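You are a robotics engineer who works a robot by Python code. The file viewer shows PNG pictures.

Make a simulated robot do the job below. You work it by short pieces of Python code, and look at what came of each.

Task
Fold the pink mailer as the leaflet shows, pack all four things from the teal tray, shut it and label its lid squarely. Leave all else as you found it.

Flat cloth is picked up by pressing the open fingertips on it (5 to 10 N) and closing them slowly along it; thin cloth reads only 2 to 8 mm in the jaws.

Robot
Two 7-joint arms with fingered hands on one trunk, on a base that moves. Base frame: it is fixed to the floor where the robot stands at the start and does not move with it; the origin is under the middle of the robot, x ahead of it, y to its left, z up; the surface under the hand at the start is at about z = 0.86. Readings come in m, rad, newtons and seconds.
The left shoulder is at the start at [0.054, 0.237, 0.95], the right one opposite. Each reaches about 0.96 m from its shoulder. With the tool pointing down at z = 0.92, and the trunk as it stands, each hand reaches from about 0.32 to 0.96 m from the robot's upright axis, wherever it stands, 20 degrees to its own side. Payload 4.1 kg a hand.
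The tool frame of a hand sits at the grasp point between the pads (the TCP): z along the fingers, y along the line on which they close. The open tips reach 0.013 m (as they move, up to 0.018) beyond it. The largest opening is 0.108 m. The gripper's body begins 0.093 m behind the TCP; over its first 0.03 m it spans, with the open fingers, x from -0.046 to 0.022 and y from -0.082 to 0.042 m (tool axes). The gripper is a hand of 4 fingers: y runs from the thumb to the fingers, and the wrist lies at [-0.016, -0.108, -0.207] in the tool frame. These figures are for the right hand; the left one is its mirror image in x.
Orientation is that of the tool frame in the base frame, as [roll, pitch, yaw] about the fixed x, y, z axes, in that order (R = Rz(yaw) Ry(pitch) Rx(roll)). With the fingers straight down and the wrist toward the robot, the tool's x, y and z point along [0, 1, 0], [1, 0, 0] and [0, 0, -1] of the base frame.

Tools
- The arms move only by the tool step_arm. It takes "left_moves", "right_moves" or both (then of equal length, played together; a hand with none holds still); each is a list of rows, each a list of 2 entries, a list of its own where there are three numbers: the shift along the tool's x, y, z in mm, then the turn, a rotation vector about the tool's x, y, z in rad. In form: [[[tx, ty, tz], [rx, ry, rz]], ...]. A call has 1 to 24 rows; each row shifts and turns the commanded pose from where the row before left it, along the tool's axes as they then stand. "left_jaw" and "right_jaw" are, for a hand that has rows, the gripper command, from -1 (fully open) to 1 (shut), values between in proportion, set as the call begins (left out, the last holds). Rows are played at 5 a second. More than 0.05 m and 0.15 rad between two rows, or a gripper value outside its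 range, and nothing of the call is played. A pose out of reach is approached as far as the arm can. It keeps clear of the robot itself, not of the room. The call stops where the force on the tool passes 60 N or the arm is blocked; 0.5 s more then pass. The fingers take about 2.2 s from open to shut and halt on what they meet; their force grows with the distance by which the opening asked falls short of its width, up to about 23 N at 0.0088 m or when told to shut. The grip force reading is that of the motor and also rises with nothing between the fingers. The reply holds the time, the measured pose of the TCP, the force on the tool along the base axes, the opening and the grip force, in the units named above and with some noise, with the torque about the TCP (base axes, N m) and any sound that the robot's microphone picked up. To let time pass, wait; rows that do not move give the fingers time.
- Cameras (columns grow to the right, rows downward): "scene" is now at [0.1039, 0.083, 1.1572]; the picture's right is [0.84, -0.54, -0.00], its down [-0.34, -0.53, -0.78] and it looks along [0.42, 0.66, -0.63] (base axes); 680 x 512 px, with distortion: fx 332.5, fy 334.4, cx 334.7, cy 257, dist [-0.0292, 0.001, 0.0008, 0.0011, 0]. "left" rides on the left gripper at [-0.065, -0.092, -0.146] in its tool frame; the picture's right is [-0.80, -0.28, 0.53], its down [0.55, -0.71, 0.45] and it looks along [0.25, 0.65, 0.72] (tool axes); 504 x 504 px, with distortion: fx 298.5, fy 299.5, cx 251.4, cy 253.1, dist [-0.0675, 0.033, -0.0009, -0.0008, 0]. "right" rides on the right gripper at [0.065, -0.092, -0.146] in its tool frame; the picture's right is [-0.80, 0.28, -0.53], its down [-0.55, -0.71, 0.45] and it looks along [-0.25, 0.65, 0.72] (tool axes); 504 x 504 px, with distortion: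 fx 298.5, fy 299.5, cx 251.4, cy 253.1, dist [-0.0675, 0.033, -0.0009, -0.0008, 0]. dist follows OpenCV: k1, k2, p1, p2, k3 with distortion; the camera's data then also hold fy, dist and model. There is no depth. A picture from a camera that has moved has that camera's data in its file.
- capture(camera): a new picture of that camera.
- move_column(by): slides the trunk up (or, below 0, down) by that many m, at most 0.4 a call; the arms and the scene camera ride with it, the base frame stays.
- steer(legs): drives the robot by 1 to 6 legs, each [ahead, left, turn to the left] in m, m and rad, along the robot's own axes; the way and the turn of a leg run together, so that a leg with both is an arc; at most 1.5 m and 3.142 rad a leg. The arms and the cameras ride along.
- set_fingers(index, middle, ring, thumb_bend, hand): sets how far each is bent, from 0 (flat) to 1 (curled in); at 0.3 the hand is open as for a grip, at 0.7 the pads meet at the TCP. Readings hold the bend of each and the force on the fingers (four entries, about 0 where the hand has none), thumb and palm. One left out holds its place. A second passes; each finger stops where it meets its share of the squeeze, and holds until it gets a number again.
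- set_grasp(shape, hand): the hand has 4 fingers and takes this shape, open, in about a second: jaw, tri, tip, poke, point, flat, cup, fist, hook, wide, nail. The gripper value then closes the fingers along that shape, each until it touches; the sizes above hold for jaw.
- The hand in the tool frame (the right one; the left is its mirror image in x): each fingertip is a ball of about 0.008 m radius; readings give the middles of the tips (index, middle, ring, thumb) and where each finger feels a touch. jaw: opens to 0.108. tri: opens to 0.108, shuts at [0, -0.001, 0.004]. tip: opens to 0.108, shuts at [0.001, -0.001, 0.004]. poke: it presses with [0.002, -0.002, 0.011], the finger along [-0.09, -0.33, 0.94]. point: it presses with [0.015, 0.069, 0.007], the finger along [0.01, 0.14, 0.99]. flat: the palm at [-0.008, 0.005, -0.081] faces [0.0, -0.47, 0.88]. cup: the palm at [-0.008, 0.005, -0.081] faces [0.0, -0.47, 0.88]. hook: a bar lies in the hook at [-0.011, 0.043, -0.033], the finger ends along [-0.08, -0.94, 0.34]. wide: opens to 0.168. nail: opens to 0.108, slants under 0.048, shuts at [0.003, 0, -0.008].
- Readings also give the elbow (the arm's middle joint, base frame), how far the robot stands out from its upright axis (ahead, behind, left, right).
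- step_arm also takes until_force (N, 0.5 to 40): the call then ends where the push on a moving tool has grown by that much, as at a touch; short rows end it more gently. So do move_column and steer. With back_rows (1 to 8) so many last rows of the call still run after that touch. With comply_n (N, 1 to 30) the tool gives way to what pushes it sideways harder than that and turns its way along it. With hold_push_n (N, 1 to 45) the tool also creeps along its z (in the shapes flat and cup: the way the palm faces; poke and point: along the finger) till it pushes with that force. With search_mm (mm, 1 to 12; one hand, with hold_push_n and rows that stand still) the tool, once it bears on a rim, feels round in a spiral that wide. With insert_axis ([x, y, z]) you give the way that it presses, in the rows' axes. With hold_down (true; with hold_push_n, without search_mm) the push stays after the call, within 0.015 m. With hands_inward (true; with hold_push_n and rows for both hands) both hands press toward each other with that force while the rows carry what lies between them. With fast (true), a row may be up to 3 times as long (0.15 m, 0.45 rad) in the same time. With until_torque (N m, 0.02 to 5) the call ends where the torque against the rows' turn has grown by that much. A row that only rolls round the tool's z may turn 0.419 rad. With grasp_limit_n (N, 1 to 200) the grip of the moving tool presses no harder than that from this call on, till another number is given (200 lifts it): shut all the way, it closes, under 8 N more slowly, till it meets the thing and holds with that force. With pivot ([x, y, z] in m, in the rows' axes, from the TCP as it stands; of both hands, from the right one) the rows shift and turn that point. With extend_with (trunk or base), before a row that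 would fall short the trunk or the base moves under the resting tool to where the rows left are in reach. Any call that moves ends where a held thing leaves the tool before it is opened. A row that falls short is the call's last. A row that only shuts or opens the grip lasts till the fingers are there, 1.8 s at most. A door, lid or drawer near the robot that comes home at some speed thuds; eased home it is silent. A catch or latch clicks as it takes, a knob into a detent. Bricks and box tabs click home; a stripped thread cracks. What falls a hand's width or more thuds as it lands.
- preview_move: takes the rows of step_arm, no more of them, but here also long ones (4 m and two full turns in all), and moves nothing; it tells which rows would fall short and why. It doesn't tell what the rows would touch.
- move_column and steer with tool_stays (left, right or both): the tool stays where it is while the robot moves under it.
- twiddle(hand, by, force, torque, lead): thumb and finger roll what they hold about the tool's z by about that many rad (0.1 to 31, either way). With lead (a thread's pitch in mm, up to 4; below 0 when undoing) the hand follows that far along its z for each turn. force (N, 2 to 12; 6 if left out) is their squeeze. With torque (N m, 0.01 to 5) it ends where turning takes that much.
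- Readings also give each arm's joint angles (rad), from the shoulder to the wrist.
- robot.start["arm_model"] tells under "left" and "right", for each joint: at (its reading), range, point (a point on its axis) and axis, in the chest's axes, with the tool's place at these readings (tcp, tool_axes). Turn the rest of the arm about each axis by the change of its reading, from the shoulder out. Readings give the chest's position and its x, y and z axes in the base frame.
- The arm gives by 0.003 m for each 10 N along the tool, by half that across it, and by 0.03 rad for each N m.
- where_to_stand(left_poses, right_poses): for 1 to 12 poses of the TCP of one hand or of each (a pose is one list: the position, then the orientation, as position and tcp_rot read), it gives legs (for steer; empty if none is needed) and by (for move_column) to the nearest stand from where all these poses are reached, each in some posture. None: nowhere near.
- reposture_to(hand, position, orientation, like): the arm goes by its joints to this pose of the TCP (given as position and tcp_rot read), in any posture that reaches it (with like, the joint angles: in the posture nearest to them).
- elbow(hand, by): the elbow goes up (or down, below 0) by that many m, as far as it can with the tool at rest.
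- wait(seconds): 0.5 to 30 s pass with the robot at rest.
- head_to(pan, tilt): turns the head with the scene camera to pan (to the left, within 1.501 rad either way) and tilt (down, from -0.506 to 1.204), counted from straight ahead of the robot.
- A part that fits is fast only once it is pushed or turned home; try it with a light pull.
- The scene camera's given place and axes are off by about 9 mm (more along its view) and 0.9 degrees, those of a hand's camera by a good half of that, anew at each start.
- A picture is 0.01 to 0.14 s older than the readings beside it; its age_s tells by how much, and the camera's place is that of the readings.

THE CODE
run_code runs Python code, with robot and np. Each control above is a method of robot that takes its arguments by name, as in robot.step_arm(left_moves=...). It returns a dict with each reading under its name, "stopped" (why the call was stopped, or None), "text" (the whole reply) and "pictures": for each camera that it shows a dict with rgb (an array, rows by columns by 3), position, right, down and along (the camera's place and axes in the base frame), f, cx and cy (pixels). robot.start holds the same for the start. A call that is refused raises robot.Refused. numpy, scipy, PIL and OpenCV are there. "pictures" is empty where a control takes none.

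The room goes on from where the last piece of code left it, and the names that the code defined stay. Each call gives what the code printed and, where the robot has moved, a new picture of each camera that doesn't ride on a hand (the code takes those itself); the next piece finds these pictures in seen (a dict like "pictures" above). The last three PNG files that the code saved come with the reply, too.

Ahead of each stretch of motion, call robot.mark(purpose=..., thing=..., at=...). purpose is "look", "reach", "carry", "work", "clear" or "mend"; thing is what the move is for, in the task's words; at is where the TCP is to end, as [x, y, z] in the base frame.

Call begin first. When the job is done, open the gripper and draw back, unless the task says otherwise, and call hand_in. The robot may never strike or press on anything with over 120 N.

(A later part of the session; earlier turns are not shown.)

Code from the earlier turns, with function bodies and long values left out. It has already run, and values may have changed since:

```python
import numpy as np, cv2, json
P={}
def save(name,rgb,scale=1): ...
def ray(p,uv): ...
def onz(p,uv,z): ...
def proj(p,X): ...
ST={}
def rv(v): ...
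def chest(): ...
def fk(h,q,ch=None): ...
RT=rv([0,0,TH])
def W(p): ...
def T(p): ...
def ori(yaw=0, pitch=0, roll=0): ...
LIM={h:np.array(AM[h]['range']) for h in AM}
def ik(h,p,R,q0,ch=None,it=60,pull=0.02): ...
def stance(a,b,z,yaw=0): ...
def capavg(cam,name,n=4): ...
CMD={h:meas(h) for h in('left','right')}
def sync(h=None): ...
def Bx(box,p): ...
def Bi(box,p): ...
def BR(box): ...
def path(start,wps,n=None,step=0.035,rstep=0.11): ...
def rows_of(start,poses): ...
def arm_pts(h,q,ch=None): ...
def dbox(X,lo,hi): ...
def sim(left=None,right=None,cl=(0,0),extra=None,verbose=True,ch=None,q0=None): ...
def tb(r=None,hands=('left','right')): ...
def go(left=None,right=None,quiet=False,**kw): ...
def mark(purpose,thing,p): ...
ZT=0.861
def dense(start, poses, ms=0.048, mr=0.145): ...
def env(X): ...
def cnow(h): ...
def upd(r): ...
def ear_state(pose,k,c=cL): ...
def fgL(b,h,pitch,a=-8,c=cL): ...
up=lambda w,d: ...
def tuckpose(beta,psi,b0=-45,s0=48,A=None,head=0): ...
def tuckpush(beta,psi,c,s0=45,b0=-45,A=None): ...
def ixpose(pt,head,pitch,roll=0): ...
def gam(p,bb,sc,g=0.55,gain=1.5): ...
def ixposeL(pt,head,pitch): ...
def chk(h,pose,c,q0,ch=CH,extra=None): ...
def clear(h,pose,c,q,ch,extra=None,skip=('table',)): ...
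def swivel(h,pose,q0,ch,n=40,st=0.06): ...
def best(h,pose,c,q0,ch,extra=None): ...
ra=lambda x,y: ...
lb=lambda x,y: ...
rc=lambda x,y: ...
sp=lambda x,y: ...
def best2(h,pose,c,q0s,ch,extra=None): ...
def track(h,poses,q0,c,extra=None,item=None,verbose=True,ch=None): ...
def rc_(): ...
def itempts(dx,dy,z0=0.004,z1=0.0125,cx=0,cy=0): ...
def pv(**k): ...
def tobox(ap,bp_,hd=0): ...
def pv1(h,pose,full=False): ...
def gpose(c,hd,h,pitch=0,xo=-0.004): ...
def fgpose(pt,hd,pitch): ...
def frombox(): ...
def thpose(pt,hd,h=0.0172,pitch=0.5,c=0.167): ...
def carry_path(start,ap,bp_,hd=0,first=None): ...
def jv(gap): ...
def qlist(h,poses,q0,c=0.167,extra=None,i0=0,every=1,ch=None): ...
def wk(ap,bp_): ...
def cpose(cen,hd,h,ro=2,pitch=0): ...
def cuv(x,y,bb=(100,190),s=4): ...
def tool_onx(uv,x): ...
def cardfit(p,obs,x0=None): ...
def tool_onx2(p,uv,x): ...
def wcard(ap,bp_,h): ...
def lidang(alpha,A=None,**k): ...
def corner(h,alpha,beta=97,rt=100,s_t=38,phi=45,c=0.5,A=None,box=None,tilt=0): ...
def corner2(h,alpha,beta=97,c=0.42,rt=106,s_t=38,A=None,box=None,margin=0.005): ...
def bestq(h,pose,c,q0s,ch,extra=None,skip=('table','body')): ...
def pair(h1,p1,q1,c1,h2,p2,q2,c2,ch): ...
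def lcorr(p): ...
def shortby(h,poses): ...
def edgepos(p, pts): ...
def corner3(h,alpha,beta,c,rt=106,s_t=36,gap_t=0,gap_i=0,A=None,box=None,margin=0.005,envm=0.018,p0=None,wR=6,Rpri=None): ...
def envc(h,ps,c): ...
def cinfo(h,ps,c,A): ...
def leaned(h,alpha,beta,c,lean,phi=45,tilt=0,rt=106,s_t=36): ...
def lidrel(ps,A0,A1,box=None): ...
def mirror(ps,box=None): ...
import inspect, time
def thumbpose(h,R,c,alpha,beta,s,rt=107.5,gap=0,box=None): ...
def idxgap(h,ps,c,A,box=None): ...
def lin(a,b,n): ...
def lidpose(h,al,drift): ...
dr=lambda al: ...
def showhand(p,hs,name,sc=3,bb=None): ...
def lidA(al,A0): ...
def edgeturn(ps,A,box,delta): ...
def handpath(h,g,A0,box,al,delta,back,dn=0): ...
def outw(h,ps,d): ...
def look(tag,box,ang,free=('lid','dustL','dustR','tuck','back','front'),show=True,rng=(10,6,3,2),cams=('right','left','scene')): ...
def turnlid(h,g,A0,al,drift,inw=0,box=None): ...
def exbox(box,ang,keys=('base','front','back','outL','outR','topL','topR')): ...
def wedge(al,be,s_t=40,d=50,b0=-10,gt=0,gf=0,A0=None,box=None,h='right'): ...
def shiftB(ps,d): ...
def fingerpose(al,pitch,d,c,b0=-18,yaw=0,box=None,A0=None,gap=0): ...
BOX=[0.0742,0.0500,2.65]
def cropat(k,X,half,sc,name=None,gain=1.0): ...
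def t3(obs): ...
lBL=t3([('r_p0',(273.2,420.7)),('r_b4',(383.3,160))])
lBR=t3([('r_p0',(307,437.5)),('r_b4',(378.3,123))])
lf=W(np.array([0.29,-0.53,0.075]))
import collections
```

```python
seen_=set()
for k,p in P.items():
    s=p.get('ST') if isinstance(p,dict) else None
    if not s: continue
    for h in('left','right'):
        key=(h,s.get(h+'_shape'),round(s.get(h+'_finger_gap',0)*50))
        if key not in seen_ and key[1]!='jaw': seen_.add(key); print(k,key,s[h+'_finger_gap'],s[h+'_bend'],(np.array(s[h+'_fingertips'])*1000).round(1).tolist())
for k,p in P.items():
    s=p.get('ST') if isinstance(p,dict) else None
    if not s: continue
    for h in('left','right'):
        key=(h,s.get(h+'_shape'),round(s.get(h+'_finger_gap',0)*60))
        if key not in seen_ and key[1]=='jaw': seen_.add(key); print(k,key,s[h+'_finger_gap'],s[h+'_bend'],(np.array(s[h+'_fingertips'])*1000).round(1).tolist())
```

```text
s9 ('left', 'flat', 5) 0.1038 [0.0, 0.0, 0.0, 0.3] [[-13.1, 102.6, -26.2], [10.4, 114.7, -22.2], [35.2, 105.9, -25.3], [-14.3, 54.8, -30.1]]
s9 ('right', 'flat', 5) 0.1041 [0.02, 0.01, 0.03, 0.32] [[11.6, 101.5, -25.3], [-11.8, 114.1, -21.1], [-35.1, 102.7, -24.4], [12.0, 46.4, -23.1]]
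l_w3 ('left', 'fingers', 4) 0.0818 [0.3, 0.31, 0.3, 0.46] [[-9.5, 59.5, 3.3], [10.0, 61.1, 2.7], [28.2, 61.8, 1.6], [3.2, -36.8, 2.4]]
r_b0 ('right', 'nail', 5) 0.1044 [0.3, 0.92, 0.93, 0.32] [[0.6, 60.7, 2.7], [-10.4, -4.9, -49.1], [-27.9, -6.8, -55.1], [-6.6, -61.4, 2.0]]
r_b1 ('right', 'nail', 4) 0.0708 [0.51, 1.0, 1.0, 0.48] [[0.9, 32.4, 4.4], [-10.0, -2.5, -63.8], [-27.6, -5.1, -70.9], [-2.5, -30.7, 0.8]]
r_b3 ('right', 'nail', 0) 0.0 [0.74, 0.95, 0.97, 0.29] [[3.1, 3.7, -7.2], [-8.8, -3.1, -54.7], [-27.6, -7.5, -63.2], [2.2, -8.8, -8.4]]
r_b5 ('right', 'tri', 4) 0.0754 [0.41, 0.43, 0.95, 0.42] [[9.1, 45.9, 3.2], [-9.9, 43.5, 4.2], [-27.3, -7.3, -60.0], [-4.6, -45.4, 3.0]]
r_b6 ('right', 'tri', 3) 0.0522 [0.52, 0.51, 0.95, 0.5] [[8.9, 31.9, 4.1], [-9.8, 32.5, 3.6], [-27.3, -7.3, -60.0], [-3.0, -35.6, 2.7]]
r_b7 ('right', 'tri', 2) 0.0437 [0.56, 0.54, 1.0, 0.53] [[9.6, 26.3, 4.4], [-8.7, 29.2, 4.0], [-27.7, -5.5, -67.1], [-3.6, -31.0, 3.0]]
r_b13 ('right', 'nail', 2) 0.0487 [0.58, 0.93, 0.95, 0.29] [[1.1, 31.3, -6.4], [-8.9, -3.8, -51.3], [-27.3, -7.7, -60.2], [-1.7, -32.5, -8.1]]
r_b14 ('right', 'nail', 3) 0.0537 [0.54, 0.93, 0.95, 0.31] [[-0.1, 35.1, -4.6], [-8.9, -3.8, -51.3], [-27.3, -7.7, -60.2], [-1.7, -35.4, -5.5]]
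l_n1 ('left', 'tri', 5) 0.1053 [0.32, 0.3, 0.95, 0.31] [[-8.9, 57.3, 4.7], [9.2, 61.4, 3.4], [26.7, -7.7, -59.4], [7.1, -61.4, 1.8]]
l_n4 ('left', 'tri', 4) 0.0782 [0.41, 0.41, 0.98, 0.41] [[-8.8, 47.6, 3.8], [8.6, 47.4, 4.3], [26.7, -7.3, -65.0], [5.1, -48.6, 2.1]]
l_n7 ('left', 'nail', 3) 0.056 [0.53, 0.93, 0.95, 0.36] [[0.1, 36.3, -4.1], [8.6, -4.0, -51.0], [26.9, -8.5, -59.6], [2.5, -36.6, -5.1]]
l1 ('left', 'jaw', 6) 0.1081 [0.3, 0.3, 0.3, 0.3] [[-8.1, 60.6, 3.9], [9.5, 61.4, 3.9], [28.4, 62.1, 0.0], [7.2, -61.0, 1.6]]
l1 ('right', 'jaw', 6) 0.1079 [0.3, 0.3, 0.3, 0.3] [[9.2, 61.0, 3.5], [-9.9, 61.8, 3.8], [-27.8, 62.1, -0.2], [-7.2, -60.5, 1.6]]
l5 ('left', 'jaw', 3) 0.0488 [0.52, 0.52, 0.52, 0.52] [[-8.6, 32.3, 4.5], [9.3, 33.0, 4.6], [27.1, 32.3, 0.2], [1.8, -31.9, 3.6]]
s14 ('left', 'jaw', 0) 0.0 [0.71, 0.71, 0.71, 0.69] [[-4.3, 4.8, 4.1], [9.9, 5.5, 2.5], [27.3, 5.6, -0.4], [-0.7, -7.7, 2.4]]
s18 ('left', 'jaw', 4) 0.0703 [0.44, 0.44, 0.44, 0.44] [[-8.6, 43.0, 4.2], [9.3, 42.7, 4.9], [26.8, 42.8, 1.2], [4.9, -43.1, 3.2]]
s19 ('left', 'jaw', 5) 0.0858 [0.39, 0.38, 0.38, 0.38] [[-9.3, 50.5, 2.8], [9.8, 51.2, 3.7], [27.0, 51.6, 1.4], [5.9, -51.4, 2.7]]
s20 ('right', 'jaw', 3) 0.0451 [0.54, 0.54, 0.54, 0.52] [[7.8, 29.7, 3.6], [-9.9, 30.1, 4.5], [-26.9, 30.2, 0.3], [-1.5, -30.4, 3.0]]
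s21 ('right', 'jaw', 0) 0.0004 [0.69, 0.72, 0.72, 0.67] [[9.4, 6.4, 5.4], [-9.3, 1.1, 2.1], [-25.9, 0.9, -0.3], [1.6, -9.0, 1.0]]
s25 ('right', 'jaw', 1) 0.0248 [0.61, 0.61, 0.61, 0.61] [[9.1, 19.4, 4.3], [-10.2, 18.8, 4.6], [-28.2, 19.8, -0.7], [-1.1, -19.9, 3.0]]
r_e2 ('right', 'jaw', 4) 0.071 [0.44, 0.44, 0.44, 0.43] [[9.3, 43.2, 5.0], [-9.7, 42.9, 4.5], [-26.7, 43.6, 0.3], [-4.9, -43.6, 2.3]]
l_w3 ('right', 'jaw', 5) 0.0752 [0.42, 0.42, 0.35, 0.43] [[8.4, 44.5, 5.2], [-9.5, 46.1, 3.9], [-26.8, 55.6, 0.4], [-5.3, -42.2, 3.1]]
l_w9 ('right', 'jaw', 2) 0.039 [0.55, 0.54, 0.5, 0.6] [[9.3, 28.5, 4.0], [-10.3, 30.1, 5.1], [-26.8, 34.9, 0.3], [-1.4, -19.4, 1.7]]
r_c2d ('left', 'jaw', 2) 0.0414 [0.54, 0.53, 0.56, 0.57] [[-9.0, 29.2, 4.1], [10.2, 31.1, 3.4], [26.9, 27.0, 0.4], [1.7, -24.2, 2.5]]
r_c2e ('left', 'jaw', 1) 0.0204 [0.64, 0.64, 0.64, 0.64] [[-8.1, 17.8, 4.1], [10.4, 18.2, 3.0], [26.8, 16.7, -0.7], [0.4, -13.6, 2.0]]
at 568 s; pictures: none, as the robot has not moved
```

```python
ft=T(onz(P['r0'],np.array([(328,418),(331,447),(362,411),(370,432)]),ZT+0.003)); print(np.round(ft*1000))
p=P['r0']; o=T(np.array(p['position'])); d=ray(p,np.array([(405,445)]))[0]@RT; print(np.round((o+d*(ft[0,1]-o[1])/d[1])*1000))
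def dtri(X,A_,B_,C_):
    n=np.cross(B_-A_,C_-A_); n/=np.linalg.norm(n); ds=[]; ins=np.ones(len(X),bool)
    for U,V in((A_,B_),(B_,C_),(C_,A_)):
        e=V-U; t=np.clip((X-U)@e/(e@e),0,1); ds.append(np.linalg.norm(X-U-t[:,None]*e,axis=1)); ins&=(np.cross(e,X-U)@n)>=0
    return np.where(ins,np.abs((X-A_)@n),np.min(ds,0))
def exl(X,i=0):
    o={'disp':np.minimum(dbox(X,(0.315,-0.591,0),(0.424,-0.473,0.074)),dbox(X,(0.305,-0.584,0.066),(0.315,-0.479,0.074))),
       'tray':dbox(X,(0.308,-0.396,0),(0.54,-0.108,0.016)),
       'press':np.minimum(dbox(X,(0.08,-1.0,0),(0.555,-0.64,0.07)),dbox(X,(0.0,-1.0,0),(0.56,-0.65,0.5))),
       'gusset':dtri(X,np.array([0.03,ft[0,1]+0.01,0]),np.array([ft[0,0],ft[0,1],0]),np.array([0.175,ft[0,1],0.266])),
       'rack':dbox(X,(0.5,-1.0,0.55),(0.64,-0.15,1.0)),
       'mailer':dbox(Bi(BOX,X),(-0.082,-0.117,0),(0.079,0.117,0.077))}
    return o
def labR(head,tilt,roll=0):
    # thumb above, fingers below; head: heading of the fingers (deg, + to the left), tilt: fingers pointing down
    R=np.c_[[0,1,0],[0,0,-1],[1,0,0]].astype(float); R[:,0]=np.cross(R[:,1],R[:,2])
    return rv([0,0,np.radians(head)])@rv([0,np.radians(tilt),0])@rv([np.radians(roll),0,0])@R
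PIN=np.array([0.294,-0.506,0.0745])
def labpose(head,tilt,pin=PIN,roll=0): R=labR(head,tilt,roll); return pin-R@np.array([-0.001,-0.001,0.004]),R
rng_=np.random.default_rng(0)
def seeds(h,pose,ch,n=25):
    out=[]
    for k in range(n):
        q0=rng_.uniform(LIM[h][:,0],LIM[h][:,1])*0.8; q,e,m=ik(h,W(pose[0]),RT@pose[1],q0,ch,it=60)
        if e<0.002 and m>0.1 and all(np.abs(q-o).max()>0.9 for o in out): out.append(q)
    return out
t0=time.time()
for st in ((-0.25,-0.1,1.43,0),(-0.25,-0.25,1.43,0),(-0.25,-0.4,1.43,0),(-0.27,-0.05,1.35,-45),(-0.27,-0.2,1.35,-45),(-0.27,-0.05,1.3,-70)):
    ch=stance(*st)
    for hd,tl in((-90,5),(-90,20)):
        ps=labpose(hd,tl); S_=seeds('left',ps,ch,12)
        print(st,hd,tl,len(S_),bestq('left',ps,0.75,S_,ch,exl,skip=('table','body','disp','tray')))
print(time.time()-t0)
```

```text
[[ 205. -476.    3.]
 [ 167. -475.    3.]
 [ 212. -558.    3.]
 [ 181. -568.    3.]]
[ 172. -476.  121.]
(-0.25, -0.1, 1.43, 0) -90 5 0 out of reach
(-0.25, -0.1, 1.43, 0) -90 20 0 out of reach
(-0.25, -0.25, 1.43, 0) -90 5 3 29 leaflet/ring m 0.33 q [ 1.44 -0.05 -2.22  0.93 -2.54 -0.32  1.09]
(-0.25, -0.25, 1.43, 0) -90 20 4 39 leaflet/ring m 0.50 q [ 1.21  0.1  -1.86  0.93 -1.05  0.44 -0.87]
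(-0.25, -0.4, 1.43, 0) -90 5 6 28 leaflet/forearm m 0.45 q [ 1.24  0.44 -1.92  1.51  2.41 -0.08  1.95]
(-0.25, -0.4, 1.43, 0) -90 20 4 39 leaflet/ring m 0.73 q [ 1.15  0.46 -1.84  1.26 -1.14  0.4  -0.94]
(-0.27, -0.05, 1.35, -45) -90 5 4 29 leaflet/ring m 0.53 q [ 1.31  0.72 -2.04  1.3  -1.37 -0.11 -0.05]
(-0.27, -0.05, 1.35, -45) -90 20 3 39 leaflet/ring m 1.08 q [ 1.05  0.74 -1.37  1.29 -1.78  0.61 -0.02]
(-0.27, -0.2, 1.35, -45) -90 5 3 29 leaflet/ring m 0.76 q [ 0.97  1.1  -1.81  1.68 -0.93 -0.16 -0.88]
(-0.27, -0.2, 1.35, -45) -90 20 3 39 leaflet/ring m 0.83 q [ 0.9   1.08 -1.36  1.68 -1.92  0.55  0.09]
(-0.27, -0.05, 1.3, -70) -90 5 3 29 leaflet/ring m 0.51 q [ 0.6   1.38 -1.09  1.78 -2.35  0.31  0.67]
(-0.27, -0.05, 1.3, -70) -90 20 5 39 leaflet/ring m 0.78 q [ 0.77  1.39 -1.22  1.73 -1.91  0.54  0.32]
37.33312702178955
at 568 s; pictures: none, as the robot has not moved
```

```python
ks=[k for k in P if k.startswith('s') and isinstance(P[k],dict) and np.array(P[k]['along'])[2]<-0.85]; print(ks)
print({k:v for k,v in robot.start.items() if k in('stands out','chest position','robot x, y, heading')})
for k in ks[:3]: save(k,np.clip(P[k]['rgb']*1.5,0,255).astype(np.uint8),2)
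```

```text
['s_p5']
{'robot x, y, heading': [0.0049, 0.003, 0.005], 'stands out': [0.644, 0.289, 0.668, 0.375], 'chest position': [0.0018, 0.0017, 0.9436]}
at 568 s; pictures: s_p5.png
```

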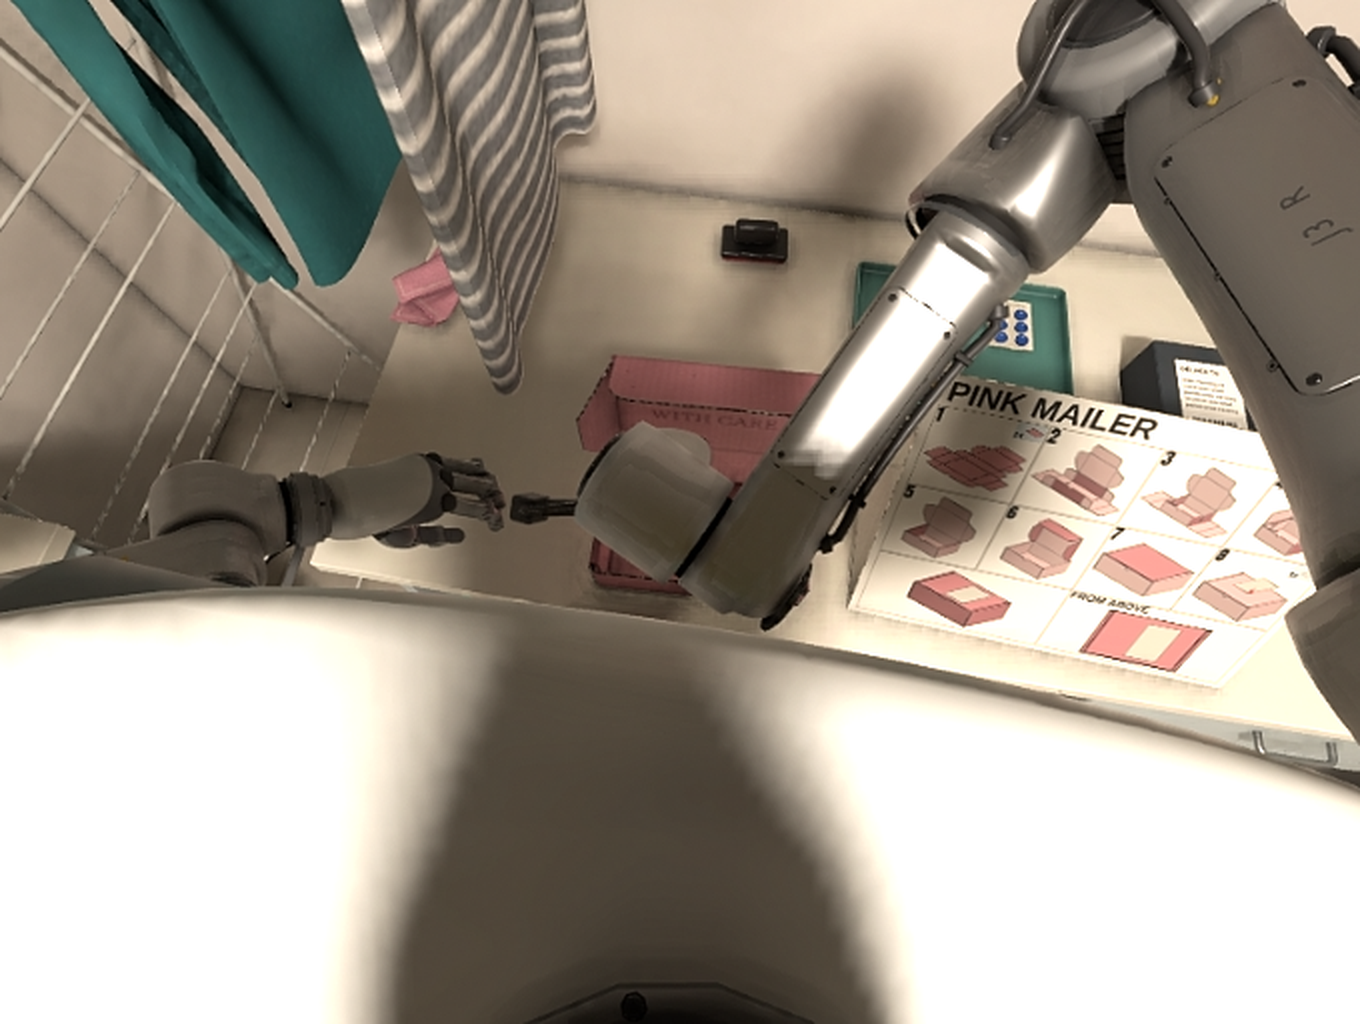

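```python
ks=[k for k in P if isinstance(P[k],dict) and ('_n' in k)]; print(ks)
for k in ks: print(k,np.round(T(np.array(P[k]['position'])),2),np.round(np.array(P[k]['along'])@RT,2),np.round(T(P[k]['ST']['chest position']),3))
print([ (k,p['ST']['stands out']) for k,p in P.items() if isinstance(p,dict) and p.get('ST') and min(p['ST']['stands out'][2:])<0.34][:6])
save('a',np.clip(P['l_n1']['rgb']*1.3,0,255).astype(np.uint8),2)
save('b',np.clip(P['s_m5']['rgb']*1.5,0,255).astype(np.uint8),2)
```

```text
['s_now', 'l_n0', 'r_n0', 's_n0', 'l_n1', 'r_n1', 'l_n2', 'l_n3', 'l_n4', 'l_n5', 'l_n6', 'l_n7', 'l_n8', 'l_n9', 'l_n10', 'l_n11', 'r_n11', 'l_n12', 'r_n12']
s_now [-0.47  0.13  0.61] [ 0.65  0.12 -0.75] [-0.598  0.118  0.402]
l_n0 [-0.39  0.36 -0.1 ] [ 0.66 -0.61 -0.44] [-0.573  0.026  0.262]
r_n0 [-0.3   0.13  0.02] [ 0.53 -0.25 -0.81] [-0.573  0.026  0.262]
s_n0 [-0.44  0.03  0.48] [ 0.75  0.01 -0.66] [-0.573  0.026  0.262]
l_n1 [-0.56  0.17 -0.32] [ 0.18 -0.69 -0.7 ] [-0.573  0.024  0.262]
r_n1 [ 0.04 -0.11  0.43] [ 0.58  0.48 -0.66] [-0.573  0.024  0.262]
l_n2 [-0.59  0.15 -0.4 ] [ 0.16 -0.67 -0.72] [-0.573  0.024  0.262]
l_n3 [-0.59  0.14 -0.45] [ 0.16 -0.68 -0.72] [-0.573  0.024  0.262]
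l_n4 [-0.59  0.14 -0.45] [ 0.16 -0.68 -0.72] [-0.573  0.024  0.262]
l_n5 [-0.59  0.14 -0.44] [ 0.16 -0.68 -0.72] [-0.573  0.024  0.262]
l_n6 [-0.59  0.14 -0.44] [ 0.16 -0.68 -0.72] [-0.573  0.024  0.262]
l_n7 [-0.44  0.09 -0.43] [-0.67 -0.14 -0.73] [-0.573  0.024  0.261]
l_n8 [-0.43  0.09 -0.45] [-0.67 -0.14 -0.73] [-0.574  0.023  0.262]
l_n9 [-0.44  0.1  -0.43] [-0.67 -0.14 -0.73] [-0.574  0.023  0.262]
l_n10 [-0.44  0.1  -0.43] [-0.67 -0.14 -0.73] [-0.574  0.023  0.262]
l_n11 [-0.01  0.05  0.18] [ 0.64 -0.25 -0.72] [-0.571  0.024  0.261]
r_n11 [ 0.04 -0.11  0.43] [ 0.58  0.48 -0.66] [-0.571  0.024  0.261]
l_n12 [-0.01  0.05  0.19] [ 0.65 -0.25 -0.72] [-0.571  0.024  0.261]
r_n12 [ 0.04 -0.11  0.43] [ 0.58  0.48 -0.66] [-0.571  0.024  0.261]
[('l5', [0.692, 0.289, 0.314, 0.49]), ('s13', [0.692, 0.289, 0.314, 0.49]), ('s20', [0.683, 0.289, 0.549, 0.334]), ('r13', [0.683, 0.289, 0.549, 0.334]), ('l14', [0.683, 0.289, 0.549, 0.334]), ('r_p4', [0.542, 0.289, 0.683, 0.307])]
at 568 s; pictures: a.png, b.png
```

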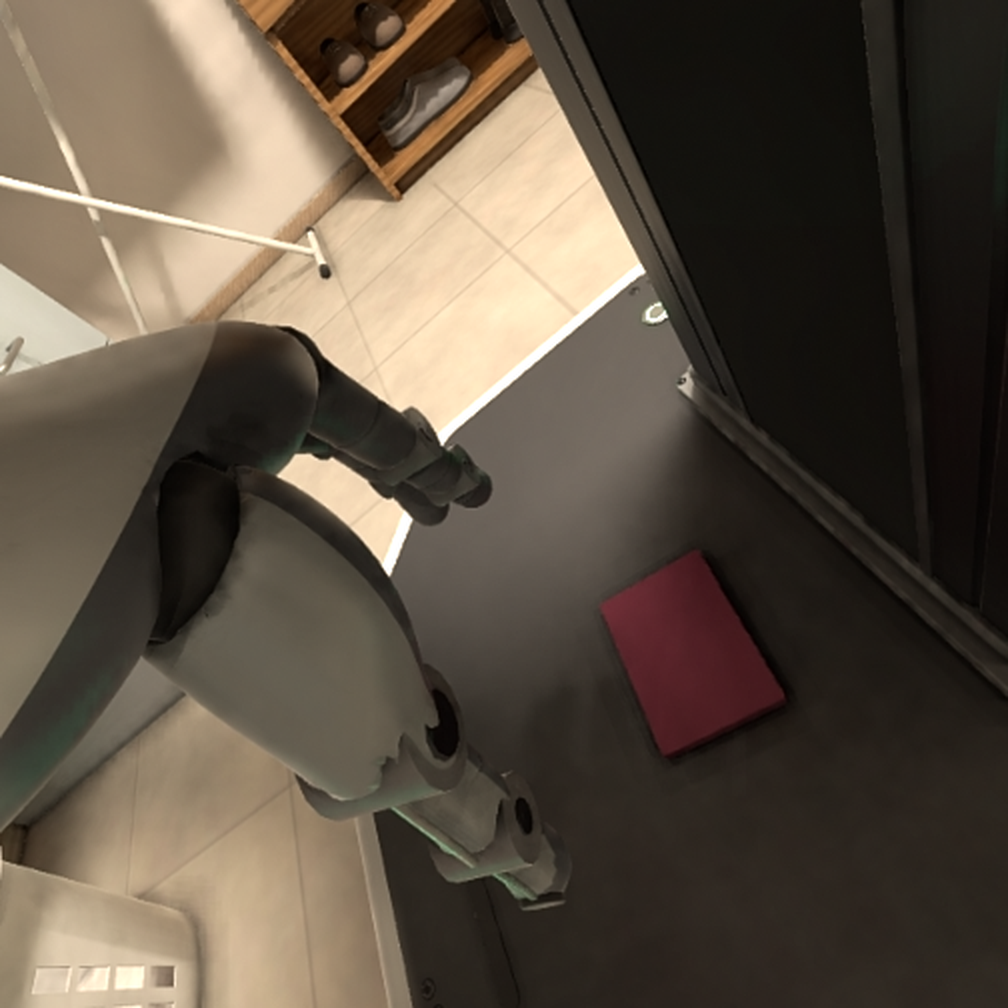

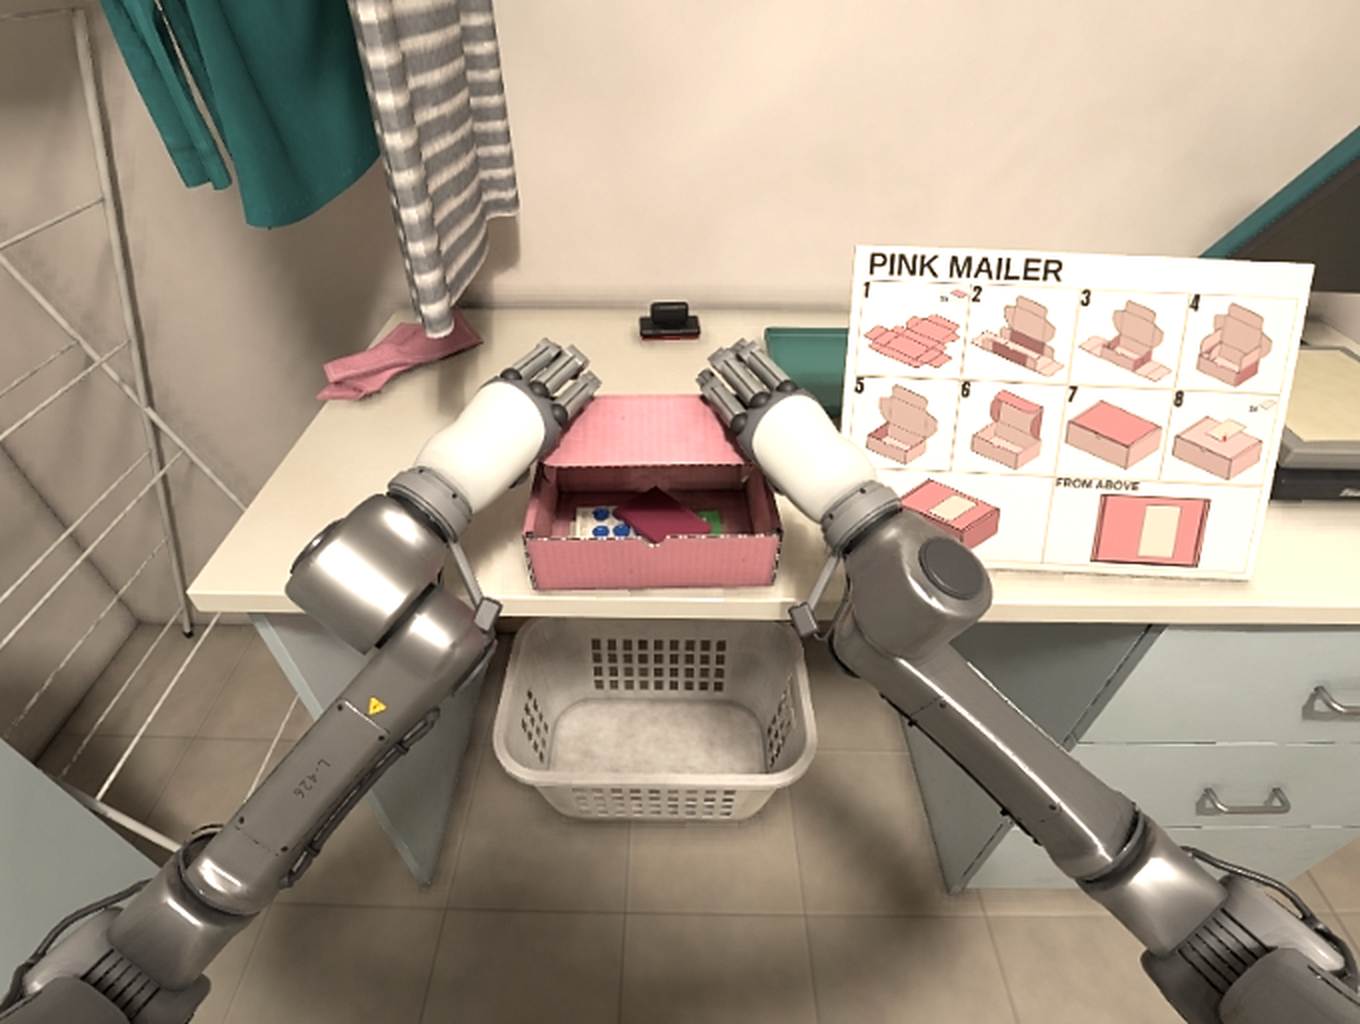

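```python
def rideto(ps,c0,c1):
    D=(RT.T@c1[1])@(RT.T@c0[1]).T; return (T(c1[0])+D@(ps[0]-T(c0[0])),D@ps[1])
def tryst(st,verbose=True,tl=3,pre=(0.02,-0.17,0.40)):
    c0=stance(-0.573,0.026,1.124); c1=stance(*st)
    Ltr=(np.array(pre),labR(-75,20)); Lp0=rideto(Ltr,c1,c0)
    p1=path(CMD['left'],[shiftB(CMD['left'],[-50,25,25]),Lp0],rstep=0.13)
    print('travel pose now',np.round(Lp0[0],3),len(p1))
    Q1=track('left',p1,ST['left_joint angles'],0.4,exl,ch=c0)
    G=labpose(-90,tl)
    p2=path(Ltr,[(np.array([0.24,-0.25,0.36]),labR(-88,15)),(np.array([0.30,-0.36,0.2]),labR(-90,10)),(G[0]+[0,0.07,0.004],G[1]),G])
    Q2=track('left',p2,Q1[-1],0.72,exl,ch=c1)
    return p1,p2,Q1,Q2,c1
for st in ((-0.27,-0.12,1.35,-40),(-0.27,-0.12,1.43,-40),(-0.28,-0.12,1.38,-60)):
    print(st); o=tryst(st)
```

```text
(-0.27, -0.12, 1.35, -40)
travel pose now [-0.319  0.174  0.174] 24
  n 24 margin -0.29@23 q [-0.7   1.99  1.43  2.51 -1.32  1.    1.05] elbow [-0.47  0.6   0.43] 
     body 58@23 wrist | mailer 26@0 thumb
  n 20 margin -0.63@19 q [-1.15  2.57  0.53  1.71 -1.12 -0.75 -0.09] elbow [0.26 0.06 0.66] 
     table 18@19 ring | shirt -72@4 elbow | teal 59@2 elbow | leaflet 28@19 ring | disp 5@18 index | tray 19@16 index | gusset 55@19 ring
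(-0.27, -0.12, 1.43, -40)
travel pose now [-0.319  0.174  0.094] 24
  n 24 margin -0.51@23 q [ 1.    2.57 -1.13  2.51 -1.56  0.39  0.36] elbow [-0.67  0.52  0.49] 
     body 58@23 wrist | mailer 26@0 thumb
  n 20 margin -0.49@0 q [ 0.62  0.63 -1.1   1.17 -1.54  0.29 -0.75] elbow [0.24 0.   0.32] 
     table 18@19 ring | shirt -73@4 elbow | teal 38@1 elbow | leaflet 28@19 ring | disp 5@18 index | tray 19@16 index | gusset 55@19 ring
(-0.28, -0.12, 1.38, -60)
travel pose now [-0.38   0.261  0.144] 23
  n 23 margin -0.36@22 q [-0.84  0.61  1.68  2.51 -1.05  1.62  0.21] elbow [-0.79  0.47  0.09] 
     mailer 26@0 thumb
  n 20 margin -0.33@0 q [ 0.03  0.63 -0.12  1.54 -2.02  0.74 -0.67] elbow [0.17 0.01 0.21] 
     table 18@19 ring | shirt -68@4 elbow | leaflet 28@19 ring | disp 5@18 index | tray 19@16 index | gusset 55@19 ring
at 568 s; pictures: none, as the robot has not moved
```

```python
def sweep(h,ps0,q,c,st0,st1,n=12,extra=exl):
    best={}
    for x in np.linspace(0,1,n):
        s=np.array(st0)+(np.array(st1)-np.array(st0))*x; c_=stance(*s); ps=rideto(ps0,stance(*st0),c_)
        for k,v in clear(h,ps,c,q,c_,extra,skip=('body',)).items():
            if k not in best or v[0]<best[k][0]: best[k]=(v[0],x,v[1])
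    return ' | '.join('%s %.0f@%.1f %s'%(k,v[0]*1000,v[1],v[2]) for k,v in best.items() if v[0]<0.07)
ST0=(-0.573,0.026,1.124,0)
def tryst(st,tl=3,pre=(0.27,-0.36,0.37),hd=-88,tp=20):
    c0=stance(*ST0); c1=stance(*st)
    Ltr=(np.array(pre),labR(hd,tp)); Lp0=rideto(Ltr,c1,c0)
    p1=path(CMD['left'],[shiftB(CMD['left'],[-45,30,25]),Lp0],rstep=0.13)
    print('travel pose now',np.round(Lp0[0],3),len(p1))
    Q1=track('left',p1,ST['left_joint angles'],0.4,exl,ch=c0)
    su=(ST0[0],ST0[1],st[2],0); print('   sweep',sweep('left',rideto(Lp0,c0,stance(*su)),Q1[-1],0.4,su,st))
    G=labpose(-90,tl)
    p2=path(Ltr,[(np.array([0.30,-0.40,0.2]),labR(-90,10)),(G[0]+[0,0.06,0.004],G[1]),G])
    Q2=track('left',p2,Q1[-1],0.72,exl,ch=c1)
    return p1,p2,Q1,Q2,c1
for st in ((-0.27,-0.15,1.35,-40),(-0.28,-0.2,1.35,-30),(-0.28,-0.2,1.35,-45),(-0.28,-0.2,1.42,-45),(-0.29,-0.15,1.35,-55)):
    print(st); o=tryst(st)
```

```text
(-0.27, -0.15, 1.35, -40)
travel pose now [-0.024  0.212  0.144] 25
  n 25 margin 0.19@2 q [ 1.32  1.49 -1.24  2.11 -1.46  0.89  0.09] elbow [-0.32  0.6   0.35] 
     mailer 27@0 thumb
   sweep shirt -68@0.7 elbow | teal 25@0.6 elbow | leaflet 55@0.7 ring
  n 12 margin 0.41@0 q [ 0.88  0.88 -1.4   1.47 -1.78  0.2  -0.15] elbow [ 0.3  -0.01  0.35] 
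     table 18@11 ring | leaflet 28@11 ring | disp 5@10 index | tray 19@9 index | gusset 55@11 ring
(-0.28, -0.2, 1.35, -30)
travel pose now [-0.017  0.162  0.144] 25
  n 25 margin 0.19@2 q [ 1.35  1.37 -1.25  2.04 -1.4   0.9  -0.07] elbow [-0.28  0.58  0.34] 
     mailer 22@22 index
   sweep shirt -48@0.7 elbow | teal 50@0.6 elbow | leaflet 56@0.7 ring
  n 12 margin 0.49@0 q [ 0.84  0.76 -1.33  1.4  -1.48  0.29 -0.61] elbow [0.25 0.   0.32] 
     table 18@11 ring | shirt 56@0 elbow | leaflet 28@11 ring | disp 5@10 index | tray 19@9 index | gusset 55@11 ring
(-0.28, -0.2, 1.35, -45)
travel pose now [-0.071  0.302  0.144] 24
  n 24 margin 0.18@3 q [ 0.66  1.74 -0.63  2.19 -1.36  0.89 -0.07] elbow [-0.43  0.63  0.34] 
     mailer 27@0 thumb
   sweep shirt -58@0.8 elbow | teal 50@0.7 elbow | leaflet 56@0.7 ring
  n 12 margin 0.34@0 q [ 0.46  0.99 -0.92  1.6  -1.76  0.37 -0.43] elbow [0.26 0.01 0.3 ] 
     table 18@11 ring | shirt 56@0 elbow | leaflet 28@11 ring | disp 5@10 index | tray 19@9 index | gusset 55@11 ring
(-0.28, -0.2, 1.42, -45)
travel pose now [-0.071  0.302  0.074] 24
  n 24 margin 0.18@3 q [ 0.62  1.67 -0.76  2.19 -1.53  0.78 -0.04] elbow [-0.42  0.64  0.31] 
     mailer 27@0 thumb
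   sweep shirt -53@0.8 elbow | teal 47@0.6 elbow | leaflet 56@0.7 ring
  n 12 margin 0.35@0 q [ 0.41  0.88 -0.99  1.41 -1.49  0.26 -0.8 ] elbow [ 0.24 -0.    0.33] 
     table 18@11 ring | leaflet 28@11 ring | disp 5@10 index | tray 19@9 index | gusset 55@11 ring
(-0.29, -0.15, 1.35, -55)
travel pose now [-0.08   0.364  0.144] 24
  n 24 margin 0.17@4 q [-0.4   1.86  0.34  2.14 -1.32  0.8  -0.06] elbow [-0.48  0.63  0.37] 
     mailer 27@0 thumb
   sweep shirt -62@0.8 elbow | teal 42@0.7 elbow | leaflet 55@0.7 ring
  n 12 margin -0.48@11 q [-1.15  2.57  0.32  1.71 -1.19 -0.86  0.05] elbow [ 0.27 -0.11  0.66] 
     table 18@11 ring | leaflet 28@11 ring | disp 5@10 index | tray 19@9 index | gusset 55@11 ring
at 568 s; pictures: none, as the robot has not moved
```

```python
STL=(-0.28,-0.2,1.35,-30); STM=(-0.52,-0.2,1.35,-30); STU=(ST0[0],ST0[1],1.35,0)
cU=stance(*STU); cL1=stance(*STL)
Ltr=(np.array([0.27,-0.36,0.37]),labR(-88,20)); Lp0=rideto(Ltr,cL1,cU)
Lu=up(CMD['left'],0.226); Ru=up(CMD['right'],0.226)
p1=path(Lu,[Lp0],rstep=0.13); print(len(p1))
Rp=(T(cU[0])*[1,1,0]+[0.37,-0.2,0.31],ori(30,5))
p1r=path(Ru,[Rp],n=len(p1))
Q1=track('left',p1,ST['left_joint angles'],0.4,exl,ch=cU); Q1r=track('right',p1r,ST['right_joint angles'],0.4,exl,ch=cU)
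print(min(pair('left',a,qa,.4,'right',b,qb,.4,cU) for a,qa,b,qb in zip(p1,Q1,p1r,Q1r)))
for h,ps,q in(('left',Lp0,Q1[-1]),('right',Rp,Q1r[-1])):
    print(h,'leg1',sweep(h,ps,q,0.4,STU,STM),'|| leg2',sweep(h,rideto(ps,cU,stance(*STM)),q,0.4,STM,STL))
G=labpose(-90,3)
p2=path(Ltr,[(np.array([0.30,-0.40,0.2]),labR(-90,10)),(G[0]+[0,0.06,0.004],G[1]),G])
Q2=track('left',p2,Q1[-1],0.72,exl,ch=cL1)
def armclear(h,q,ch,extra=exl):
    A_=arm_pts(h,q,ch); X=np.array([a[0] for a in A_]); r=np.array([a[1] for a in A_]); E=env(X); E.update(extra(X,0)); E.pop('body')
    return {k:(round((d-r).min()*1000),A_[(d-r).argmin()][2]) for k,d in E.items() if (d-r).min()<0.1}
print(armclear('left',Q2[-1],cL1))
# placing
for stp in((-0.50,-0.05,1.35,0),(-0.52,-0.2,1.35,0),(-0.45,-0.1,1.35,0)):
    cP=stance(*stp); Lq=rideto(Ltr,cL1,cP); print(stp,np.round(Lq[0],2))
    PLc=(Bx(BOX,[-0.045,-0.005,0.107]),BR(BOX)@labR(-90,28))
    Q3=track('left',path(Lq,[up(PLc,0.06),PLc]),Q1[-1],0.98,exl,ch=cP)
    Rq=rideto(Rp,cU,cP); PRs=(Bx(BOX,[0.0,-0.05,0.085]),ori(60,15))
    Q4=track('right',path(Rq,[up(PRs,0.1),PRs]),Q1r[-1],0.9,exl,ch=cP); print(pair('left',PLc,Q3[-1],1,'right',PRs,Q4[-1],1,cP))
```

```text
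23
  n 23 margin 0.36@0 q [ 1.44  1.38 -1.39  2.04 -1.37  0.84 -0.09] elbow [-0.28  0.57  0.59] 
     
  n 23 margin -0.42@22 q [ 0.52  2.11 -0.83  2.51  0.53 -0.65  1.36] elbow [-0.51 -0.56  0.67] 
     
(57, 'index', 'index')
left leg1  || leg2 shirt 57@0.6 elbow | leaflet 55@0.7 ring
right leg1  || leg2 press 56@1.0 ring
  n 12 margin 0.49@0 q [ 0.88  0.77 -1.41  1.41 -1.42  0.24 -0.63] elbow [0.25 0.   0.33] 
     table 18@11 ring | shirt 59@0 elbow | leaflet 28@11 ring | disp 5@10 index | tray 19@9 index | gusset 55@11 ring
{'leaflet': (67, 'elbow')}
(-0.5, -0.05, 1.35, 0) [0.06 0.09 0.37]
  n 9 margin 0.47@0 q [ 1.1   1.01 -1.52  1.71 -1.47  0.76 -0.74] elbow [-0.14  0.44  0.43] 
     shirt 48@6 wrist2 | mailer 1@8 ring
  n 14 margin -0.35@0 q [ 0.74  0.58 -1.18  1.86  0.56 -0.7   0.43] elbow [-0.15 -0.44  0.26] 
     mailer -7@13 thumb
(29, 'index', 'index')
(-0.52, -0.2, 1.35, 0) [ 0.04 -0.06  0.37]
  n 9 margin 0.49@0 q [ 0.95  1.24 -1.45  1.58 -1.19  0.82 -1.26] elbow [-0.23  0.36  0.45] 
     mailer 1@8 ring
  n 18 margin -0.37@0 q [ 0.91  0.25 -1.28  1.53  0.49 -0.68  0.58] elbow [-0.13 -0.46  0.27] 
     mailer -7@17 thumb
(29, 'index', 'index')
(-0.45, -0.1, 1.35, 0) [0.11 0.04 0.37]
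  n 9 margin 0.42@2 q [ 1.03  1.17 -1.54  1.87 -1.51  0.71 -0.77] elbow [-0.13  0.44  0.45] 
     shirt 49@6 wrist2 | mailer 1@8 ring
  n 14 margin -0.37@0 q [ 0.72  0.49 -1.25  1.92  0.37 -0.79  0.59] elbow [-0.11 -0.46  0.24] 
     mailer -7@13 thumb
(29, 'index', 'index')
at 568 s; pictures: none, as the robot has not moved
```

```python
Rp=(T(cU[0])*[1,1,0]+[0.36,-0.2,0.10],ori(15,5))
p1r=path(Ru,[(np.array([-0.10,-0.09,0.25]),ori(10,0)),Rp],n=len(p1))
Q1r=track('right',p1r,ST['right_joint angles'],0.4,exl,ch=cU)
print(min(pair('left',a,qa,.4,'right',b,qb,.4,cU) for a,qa,b,qb in zip(p1,Q1,p1r,Q1r)))
print('leg1',sweep('right',Rp,Q1r[-1],0.4,STU,STM),'|| leg2',sweep('right',rideto(Rp,cU,stance(*STM)),Q1r[-1],0.4,STM,STL))
print('raise',sweep('left',CMD['left'],np.array(ST['left_joint angles']),0.35,ST0,STU),'||',sweep('right',CMD['right'],np.array(ST['right_joint angles']),0.4,ST0,STU))
```

```text
n 23 margin -0.14@15 q [ 0.6   1.22 -1.73  2.51 -0.33 -1.27  1.66] elbow [-0.35 -0.55  0.37] 
     
(59, 'index', 'index')
leg1  || leg2 press 53@1.0 ring
raise mailer 13@0.0 thumb || mailer 26@0.0 middle
at 568 s; pictures: none, as the robot has not moved
```

```python
for via,pk in (((-0.06,-0.07,0.2),(0.38,-0.26,0.05)),((-0.05,-0.1,0.18),(0.38,-0.28,0.03))):
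    Rp=(T(cU[0])*[1,1,0]+pk,ori(10,0))
    p1r=path(Ru,[(np.array(via),ori(5,-5)),Rp],n=len(p1))
    Q1r=track('right',p1r,ST['right_joint angles'],0.4,exl,ch=cU)
    print(min(pair('left',a,qa,.4,'right',b,qb,.4,cU) for a,qa,b,qb in zip(p1,Q1,p1r,Q1r)))
    print('leg1',sweep('right',Rp,Q1r[-1],0.4,STU,STM),'|| leg2',sweep('right',rideto(Rp,cU,stance(*STM)),Q1r[-1],0.4,STM,STL))
```

```text
n 23 margin 0.04@15 q [ 0.56  1.31 -1.66  2.4  -0.23 -1.06  1.71] elbow [-0.37 -0.57  0.39] 
     
(57, 'index', 'index')
leg1  || leg2 table 58@1.0 index | press 27@1.0 middle
  n 23 margin 0.10@15 q [ 0.47  1.33 -1.59  2.33 -0.27 -0.97  1.7 ] elbow [-0.39 -0.57  0.39] 
     
(59, 'index', 'index')
leg1  || leg2 table 56@1.0 index | press 36@1.0 middle
at 568 s; pictures: none, as the robot has not moved
```

```python
Rp=(T(cU[0])*[1,1,0]+[0.38,-0.27,0.01],ori(10,-3))
p1r=path(Ru,[(np.array([-0.06,-0.03,0.15]),ori(5,-10)),Rp],n=len(p1))
Q1r=track('right',p1r,ST['right_joint angles'],0.4,exl,ch=cU)
print('leg2',sweep('right',rideto(Rp,cU,stance(*STM)),Q1r[-1],0.4,STM,STL))
mark('reach','label',Ltr[0])
r=robot.move_column(by=0.226); upd(r); sync(); tb(r)
print(np.round(T(ST['chest position']),3))
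cU=chest()
p1=path(CMD['left'],[Lp0],rstep=0.13); p1r=path(CMD['right'],[(np.array([-0.06,-0.03,0.15]),ori(5,-10)),Rp],n=len(p1))
sim(p1,p1r,cl=(0.4,0.4),extra=exl); print(pv(left=p1,right=p1r))
```

```text
n 23 margin 0.17@16 q [ 0.56  1.28 -1.69  2.3  -0.21 -0.99  1.73] elbow [-0.37 -0.56  0.38] 
     mailer 42@11 middle
leg2 table 46@1.0 index | press 29@1.0 middle
t 571.3 stopped None []
   left [ 65.9 146.1 352.8] err [0. 0. 0.] [0. 0. 0.] F [0.3 0.6 0.7] M [0.02 0.03 0.01] gap 0.0717 ff [0.0, 0.0, 0.1, 0.0, 0.1, 0.1] q [0.26, 0.47, -0.47, 2.17, -0.17, -0.4, 0.07]
   right [ 30.6  32.3 344.1] err [0. 0. 0.] [0. 0. 0.] F [0.9 0.7 0.4] M [-0.05 -0.04 -0.03] gap 0.0633 ff [0.0, 0.1, 0.0, 0.0, 0.1, 0.1] q [1.44, 0.66, -1.16, 2.03, 1.07, -1.65, 1.56]
[-0.571  0.025  0.488]
  n 23 joint margin {'left': (np.float64(0.35), 0), 'right': (np.float64(0.16), 16)} {'left': [1.45, 1.39, -1.38, 2.05, -1.37, 0.84, -0.09], 'right': [0.57, 1.27, -1.7, 2.3, -0.22, -1.0, 1.73]}
   
every row is in reach
True
at 571 s; pictures: scene
```

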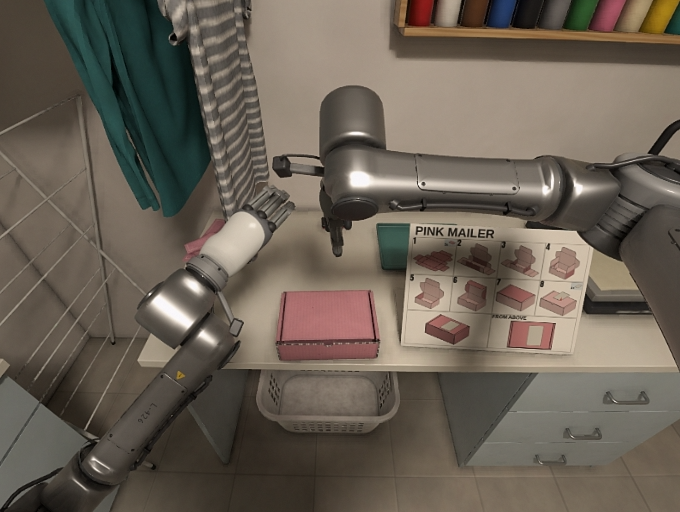

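```python
for c in('right','scene'): capavg(c,c[0]+'_v0')
r=go(p1,p1r)
r=robot.set_grasp(shape='tip',hand='left'); upd(r); print(ST['left_bend'],(np.array(ST['left_fingertips'])*1000).round(1).tolist(),ST['left_finger_gap'])
capavg('scene','s_v1'); capavg('left','l_v1')
save('l',P['l_v1']['rgb'],2); save('r',P['r_v0']['rgb'],2)
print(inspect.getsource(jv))
```

```text
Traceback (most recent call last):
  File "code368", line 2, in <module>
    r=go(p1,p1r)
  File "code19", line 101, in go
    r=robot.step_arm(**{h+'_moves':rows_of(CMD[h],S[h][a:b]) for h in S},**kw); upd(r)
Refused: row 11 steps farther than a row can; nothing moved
at 571 s; pictures: scene
```

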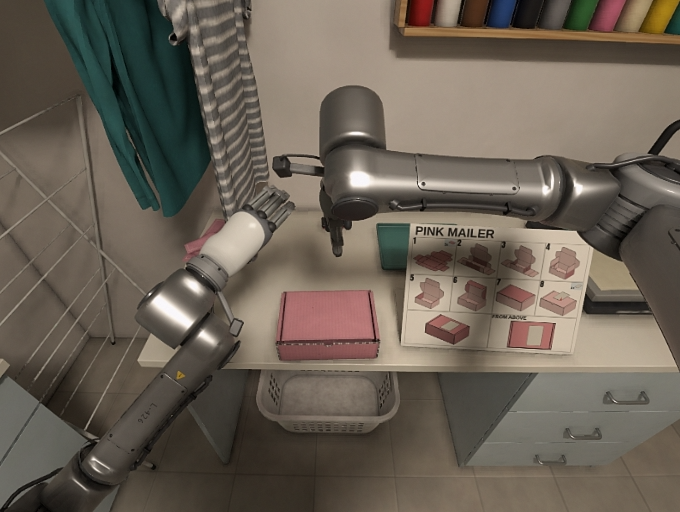

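```python
p1=path(CMD['left'],[Lp0],n=24); p1r=path(CMD['right'],[(np.array([-0.06,-0.03,0.15]),ori(5,-10)),Rp],n=24)
for h,pp in(('left',p1),('right',p1r)):
    rw=rows_of(CMD[h],pp); print(max(np.linalg.norm(a[0]) for a in rw),max(np.linalg.norm(a[1]) for a in rw))
p1=dense(CMD['left'],p1,mr=0.149); print(len(p1))
if len(p1)>24: p1r=path(CMD['right'],[(np.array([-0.06,-0.03,0.15]),ori(5,-10)),Rp],n=len(p1))
r=go(p1,p1r)
r=robot.set_grasp(shape='tip',hand='left'); upd(r); print(ST['left_bend'],(np.array(ST['left_fingertips'])*1000).round(1).tolist(),ST['left_finger_gap'])
capavg('scene','s_v1'); capavg('left','l_v1')
save('l',P['l_v1']['rgb'],2); save('r',P['r_v0']['rgb'],2)
```

```text
4.468730244711578 0.14712179546212725
25.328280103473272 0.013842532282786991
24
t 577.4 stopped None ["left joints allow a turn about the tool's z of: [1.396, -3.142]", "right joints allow a turn about the tool's z of: [1.396, -5.76]"]
   left [-16.7 160.7 371. ] err [-0.1 -1.7  1. ] [-0.2  0.  -0.1] F [-0.7 -0.3  0.8] M [-0.   -0.03  0.  ] gap 0.0717 ff [0.1, 0.0, 0.0, 0.0, 0.0, 0.0] q [1.49, 1.39, -1.44, 2.05, -1.36, 0.82, -0.08]
   right [-192.4 -244.7   11.7] err [ 0.6 -0.7  1.7] [-0.2  0.   0. ] F [0.2 0.1 1. ] M [ 0.01 -0.01  0.  ] gap 0.0633 ff [0.1, 0.0, 0.0, 0.0, 0.1, 0.0] q [0.53, 1.28, -1.65, 2.31, -0.2, -1.0, 1.69]
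[0.3, 0.9, 0.94, 0.16] [[0.2, 60.6, 2.7], [9.5, -4.6, -45.8], [27.5, -7.7, -58.3], [7.3, -61.2, 2.4]] 0.1081
at 578 s; pictures: scene, l.png, r.png
```

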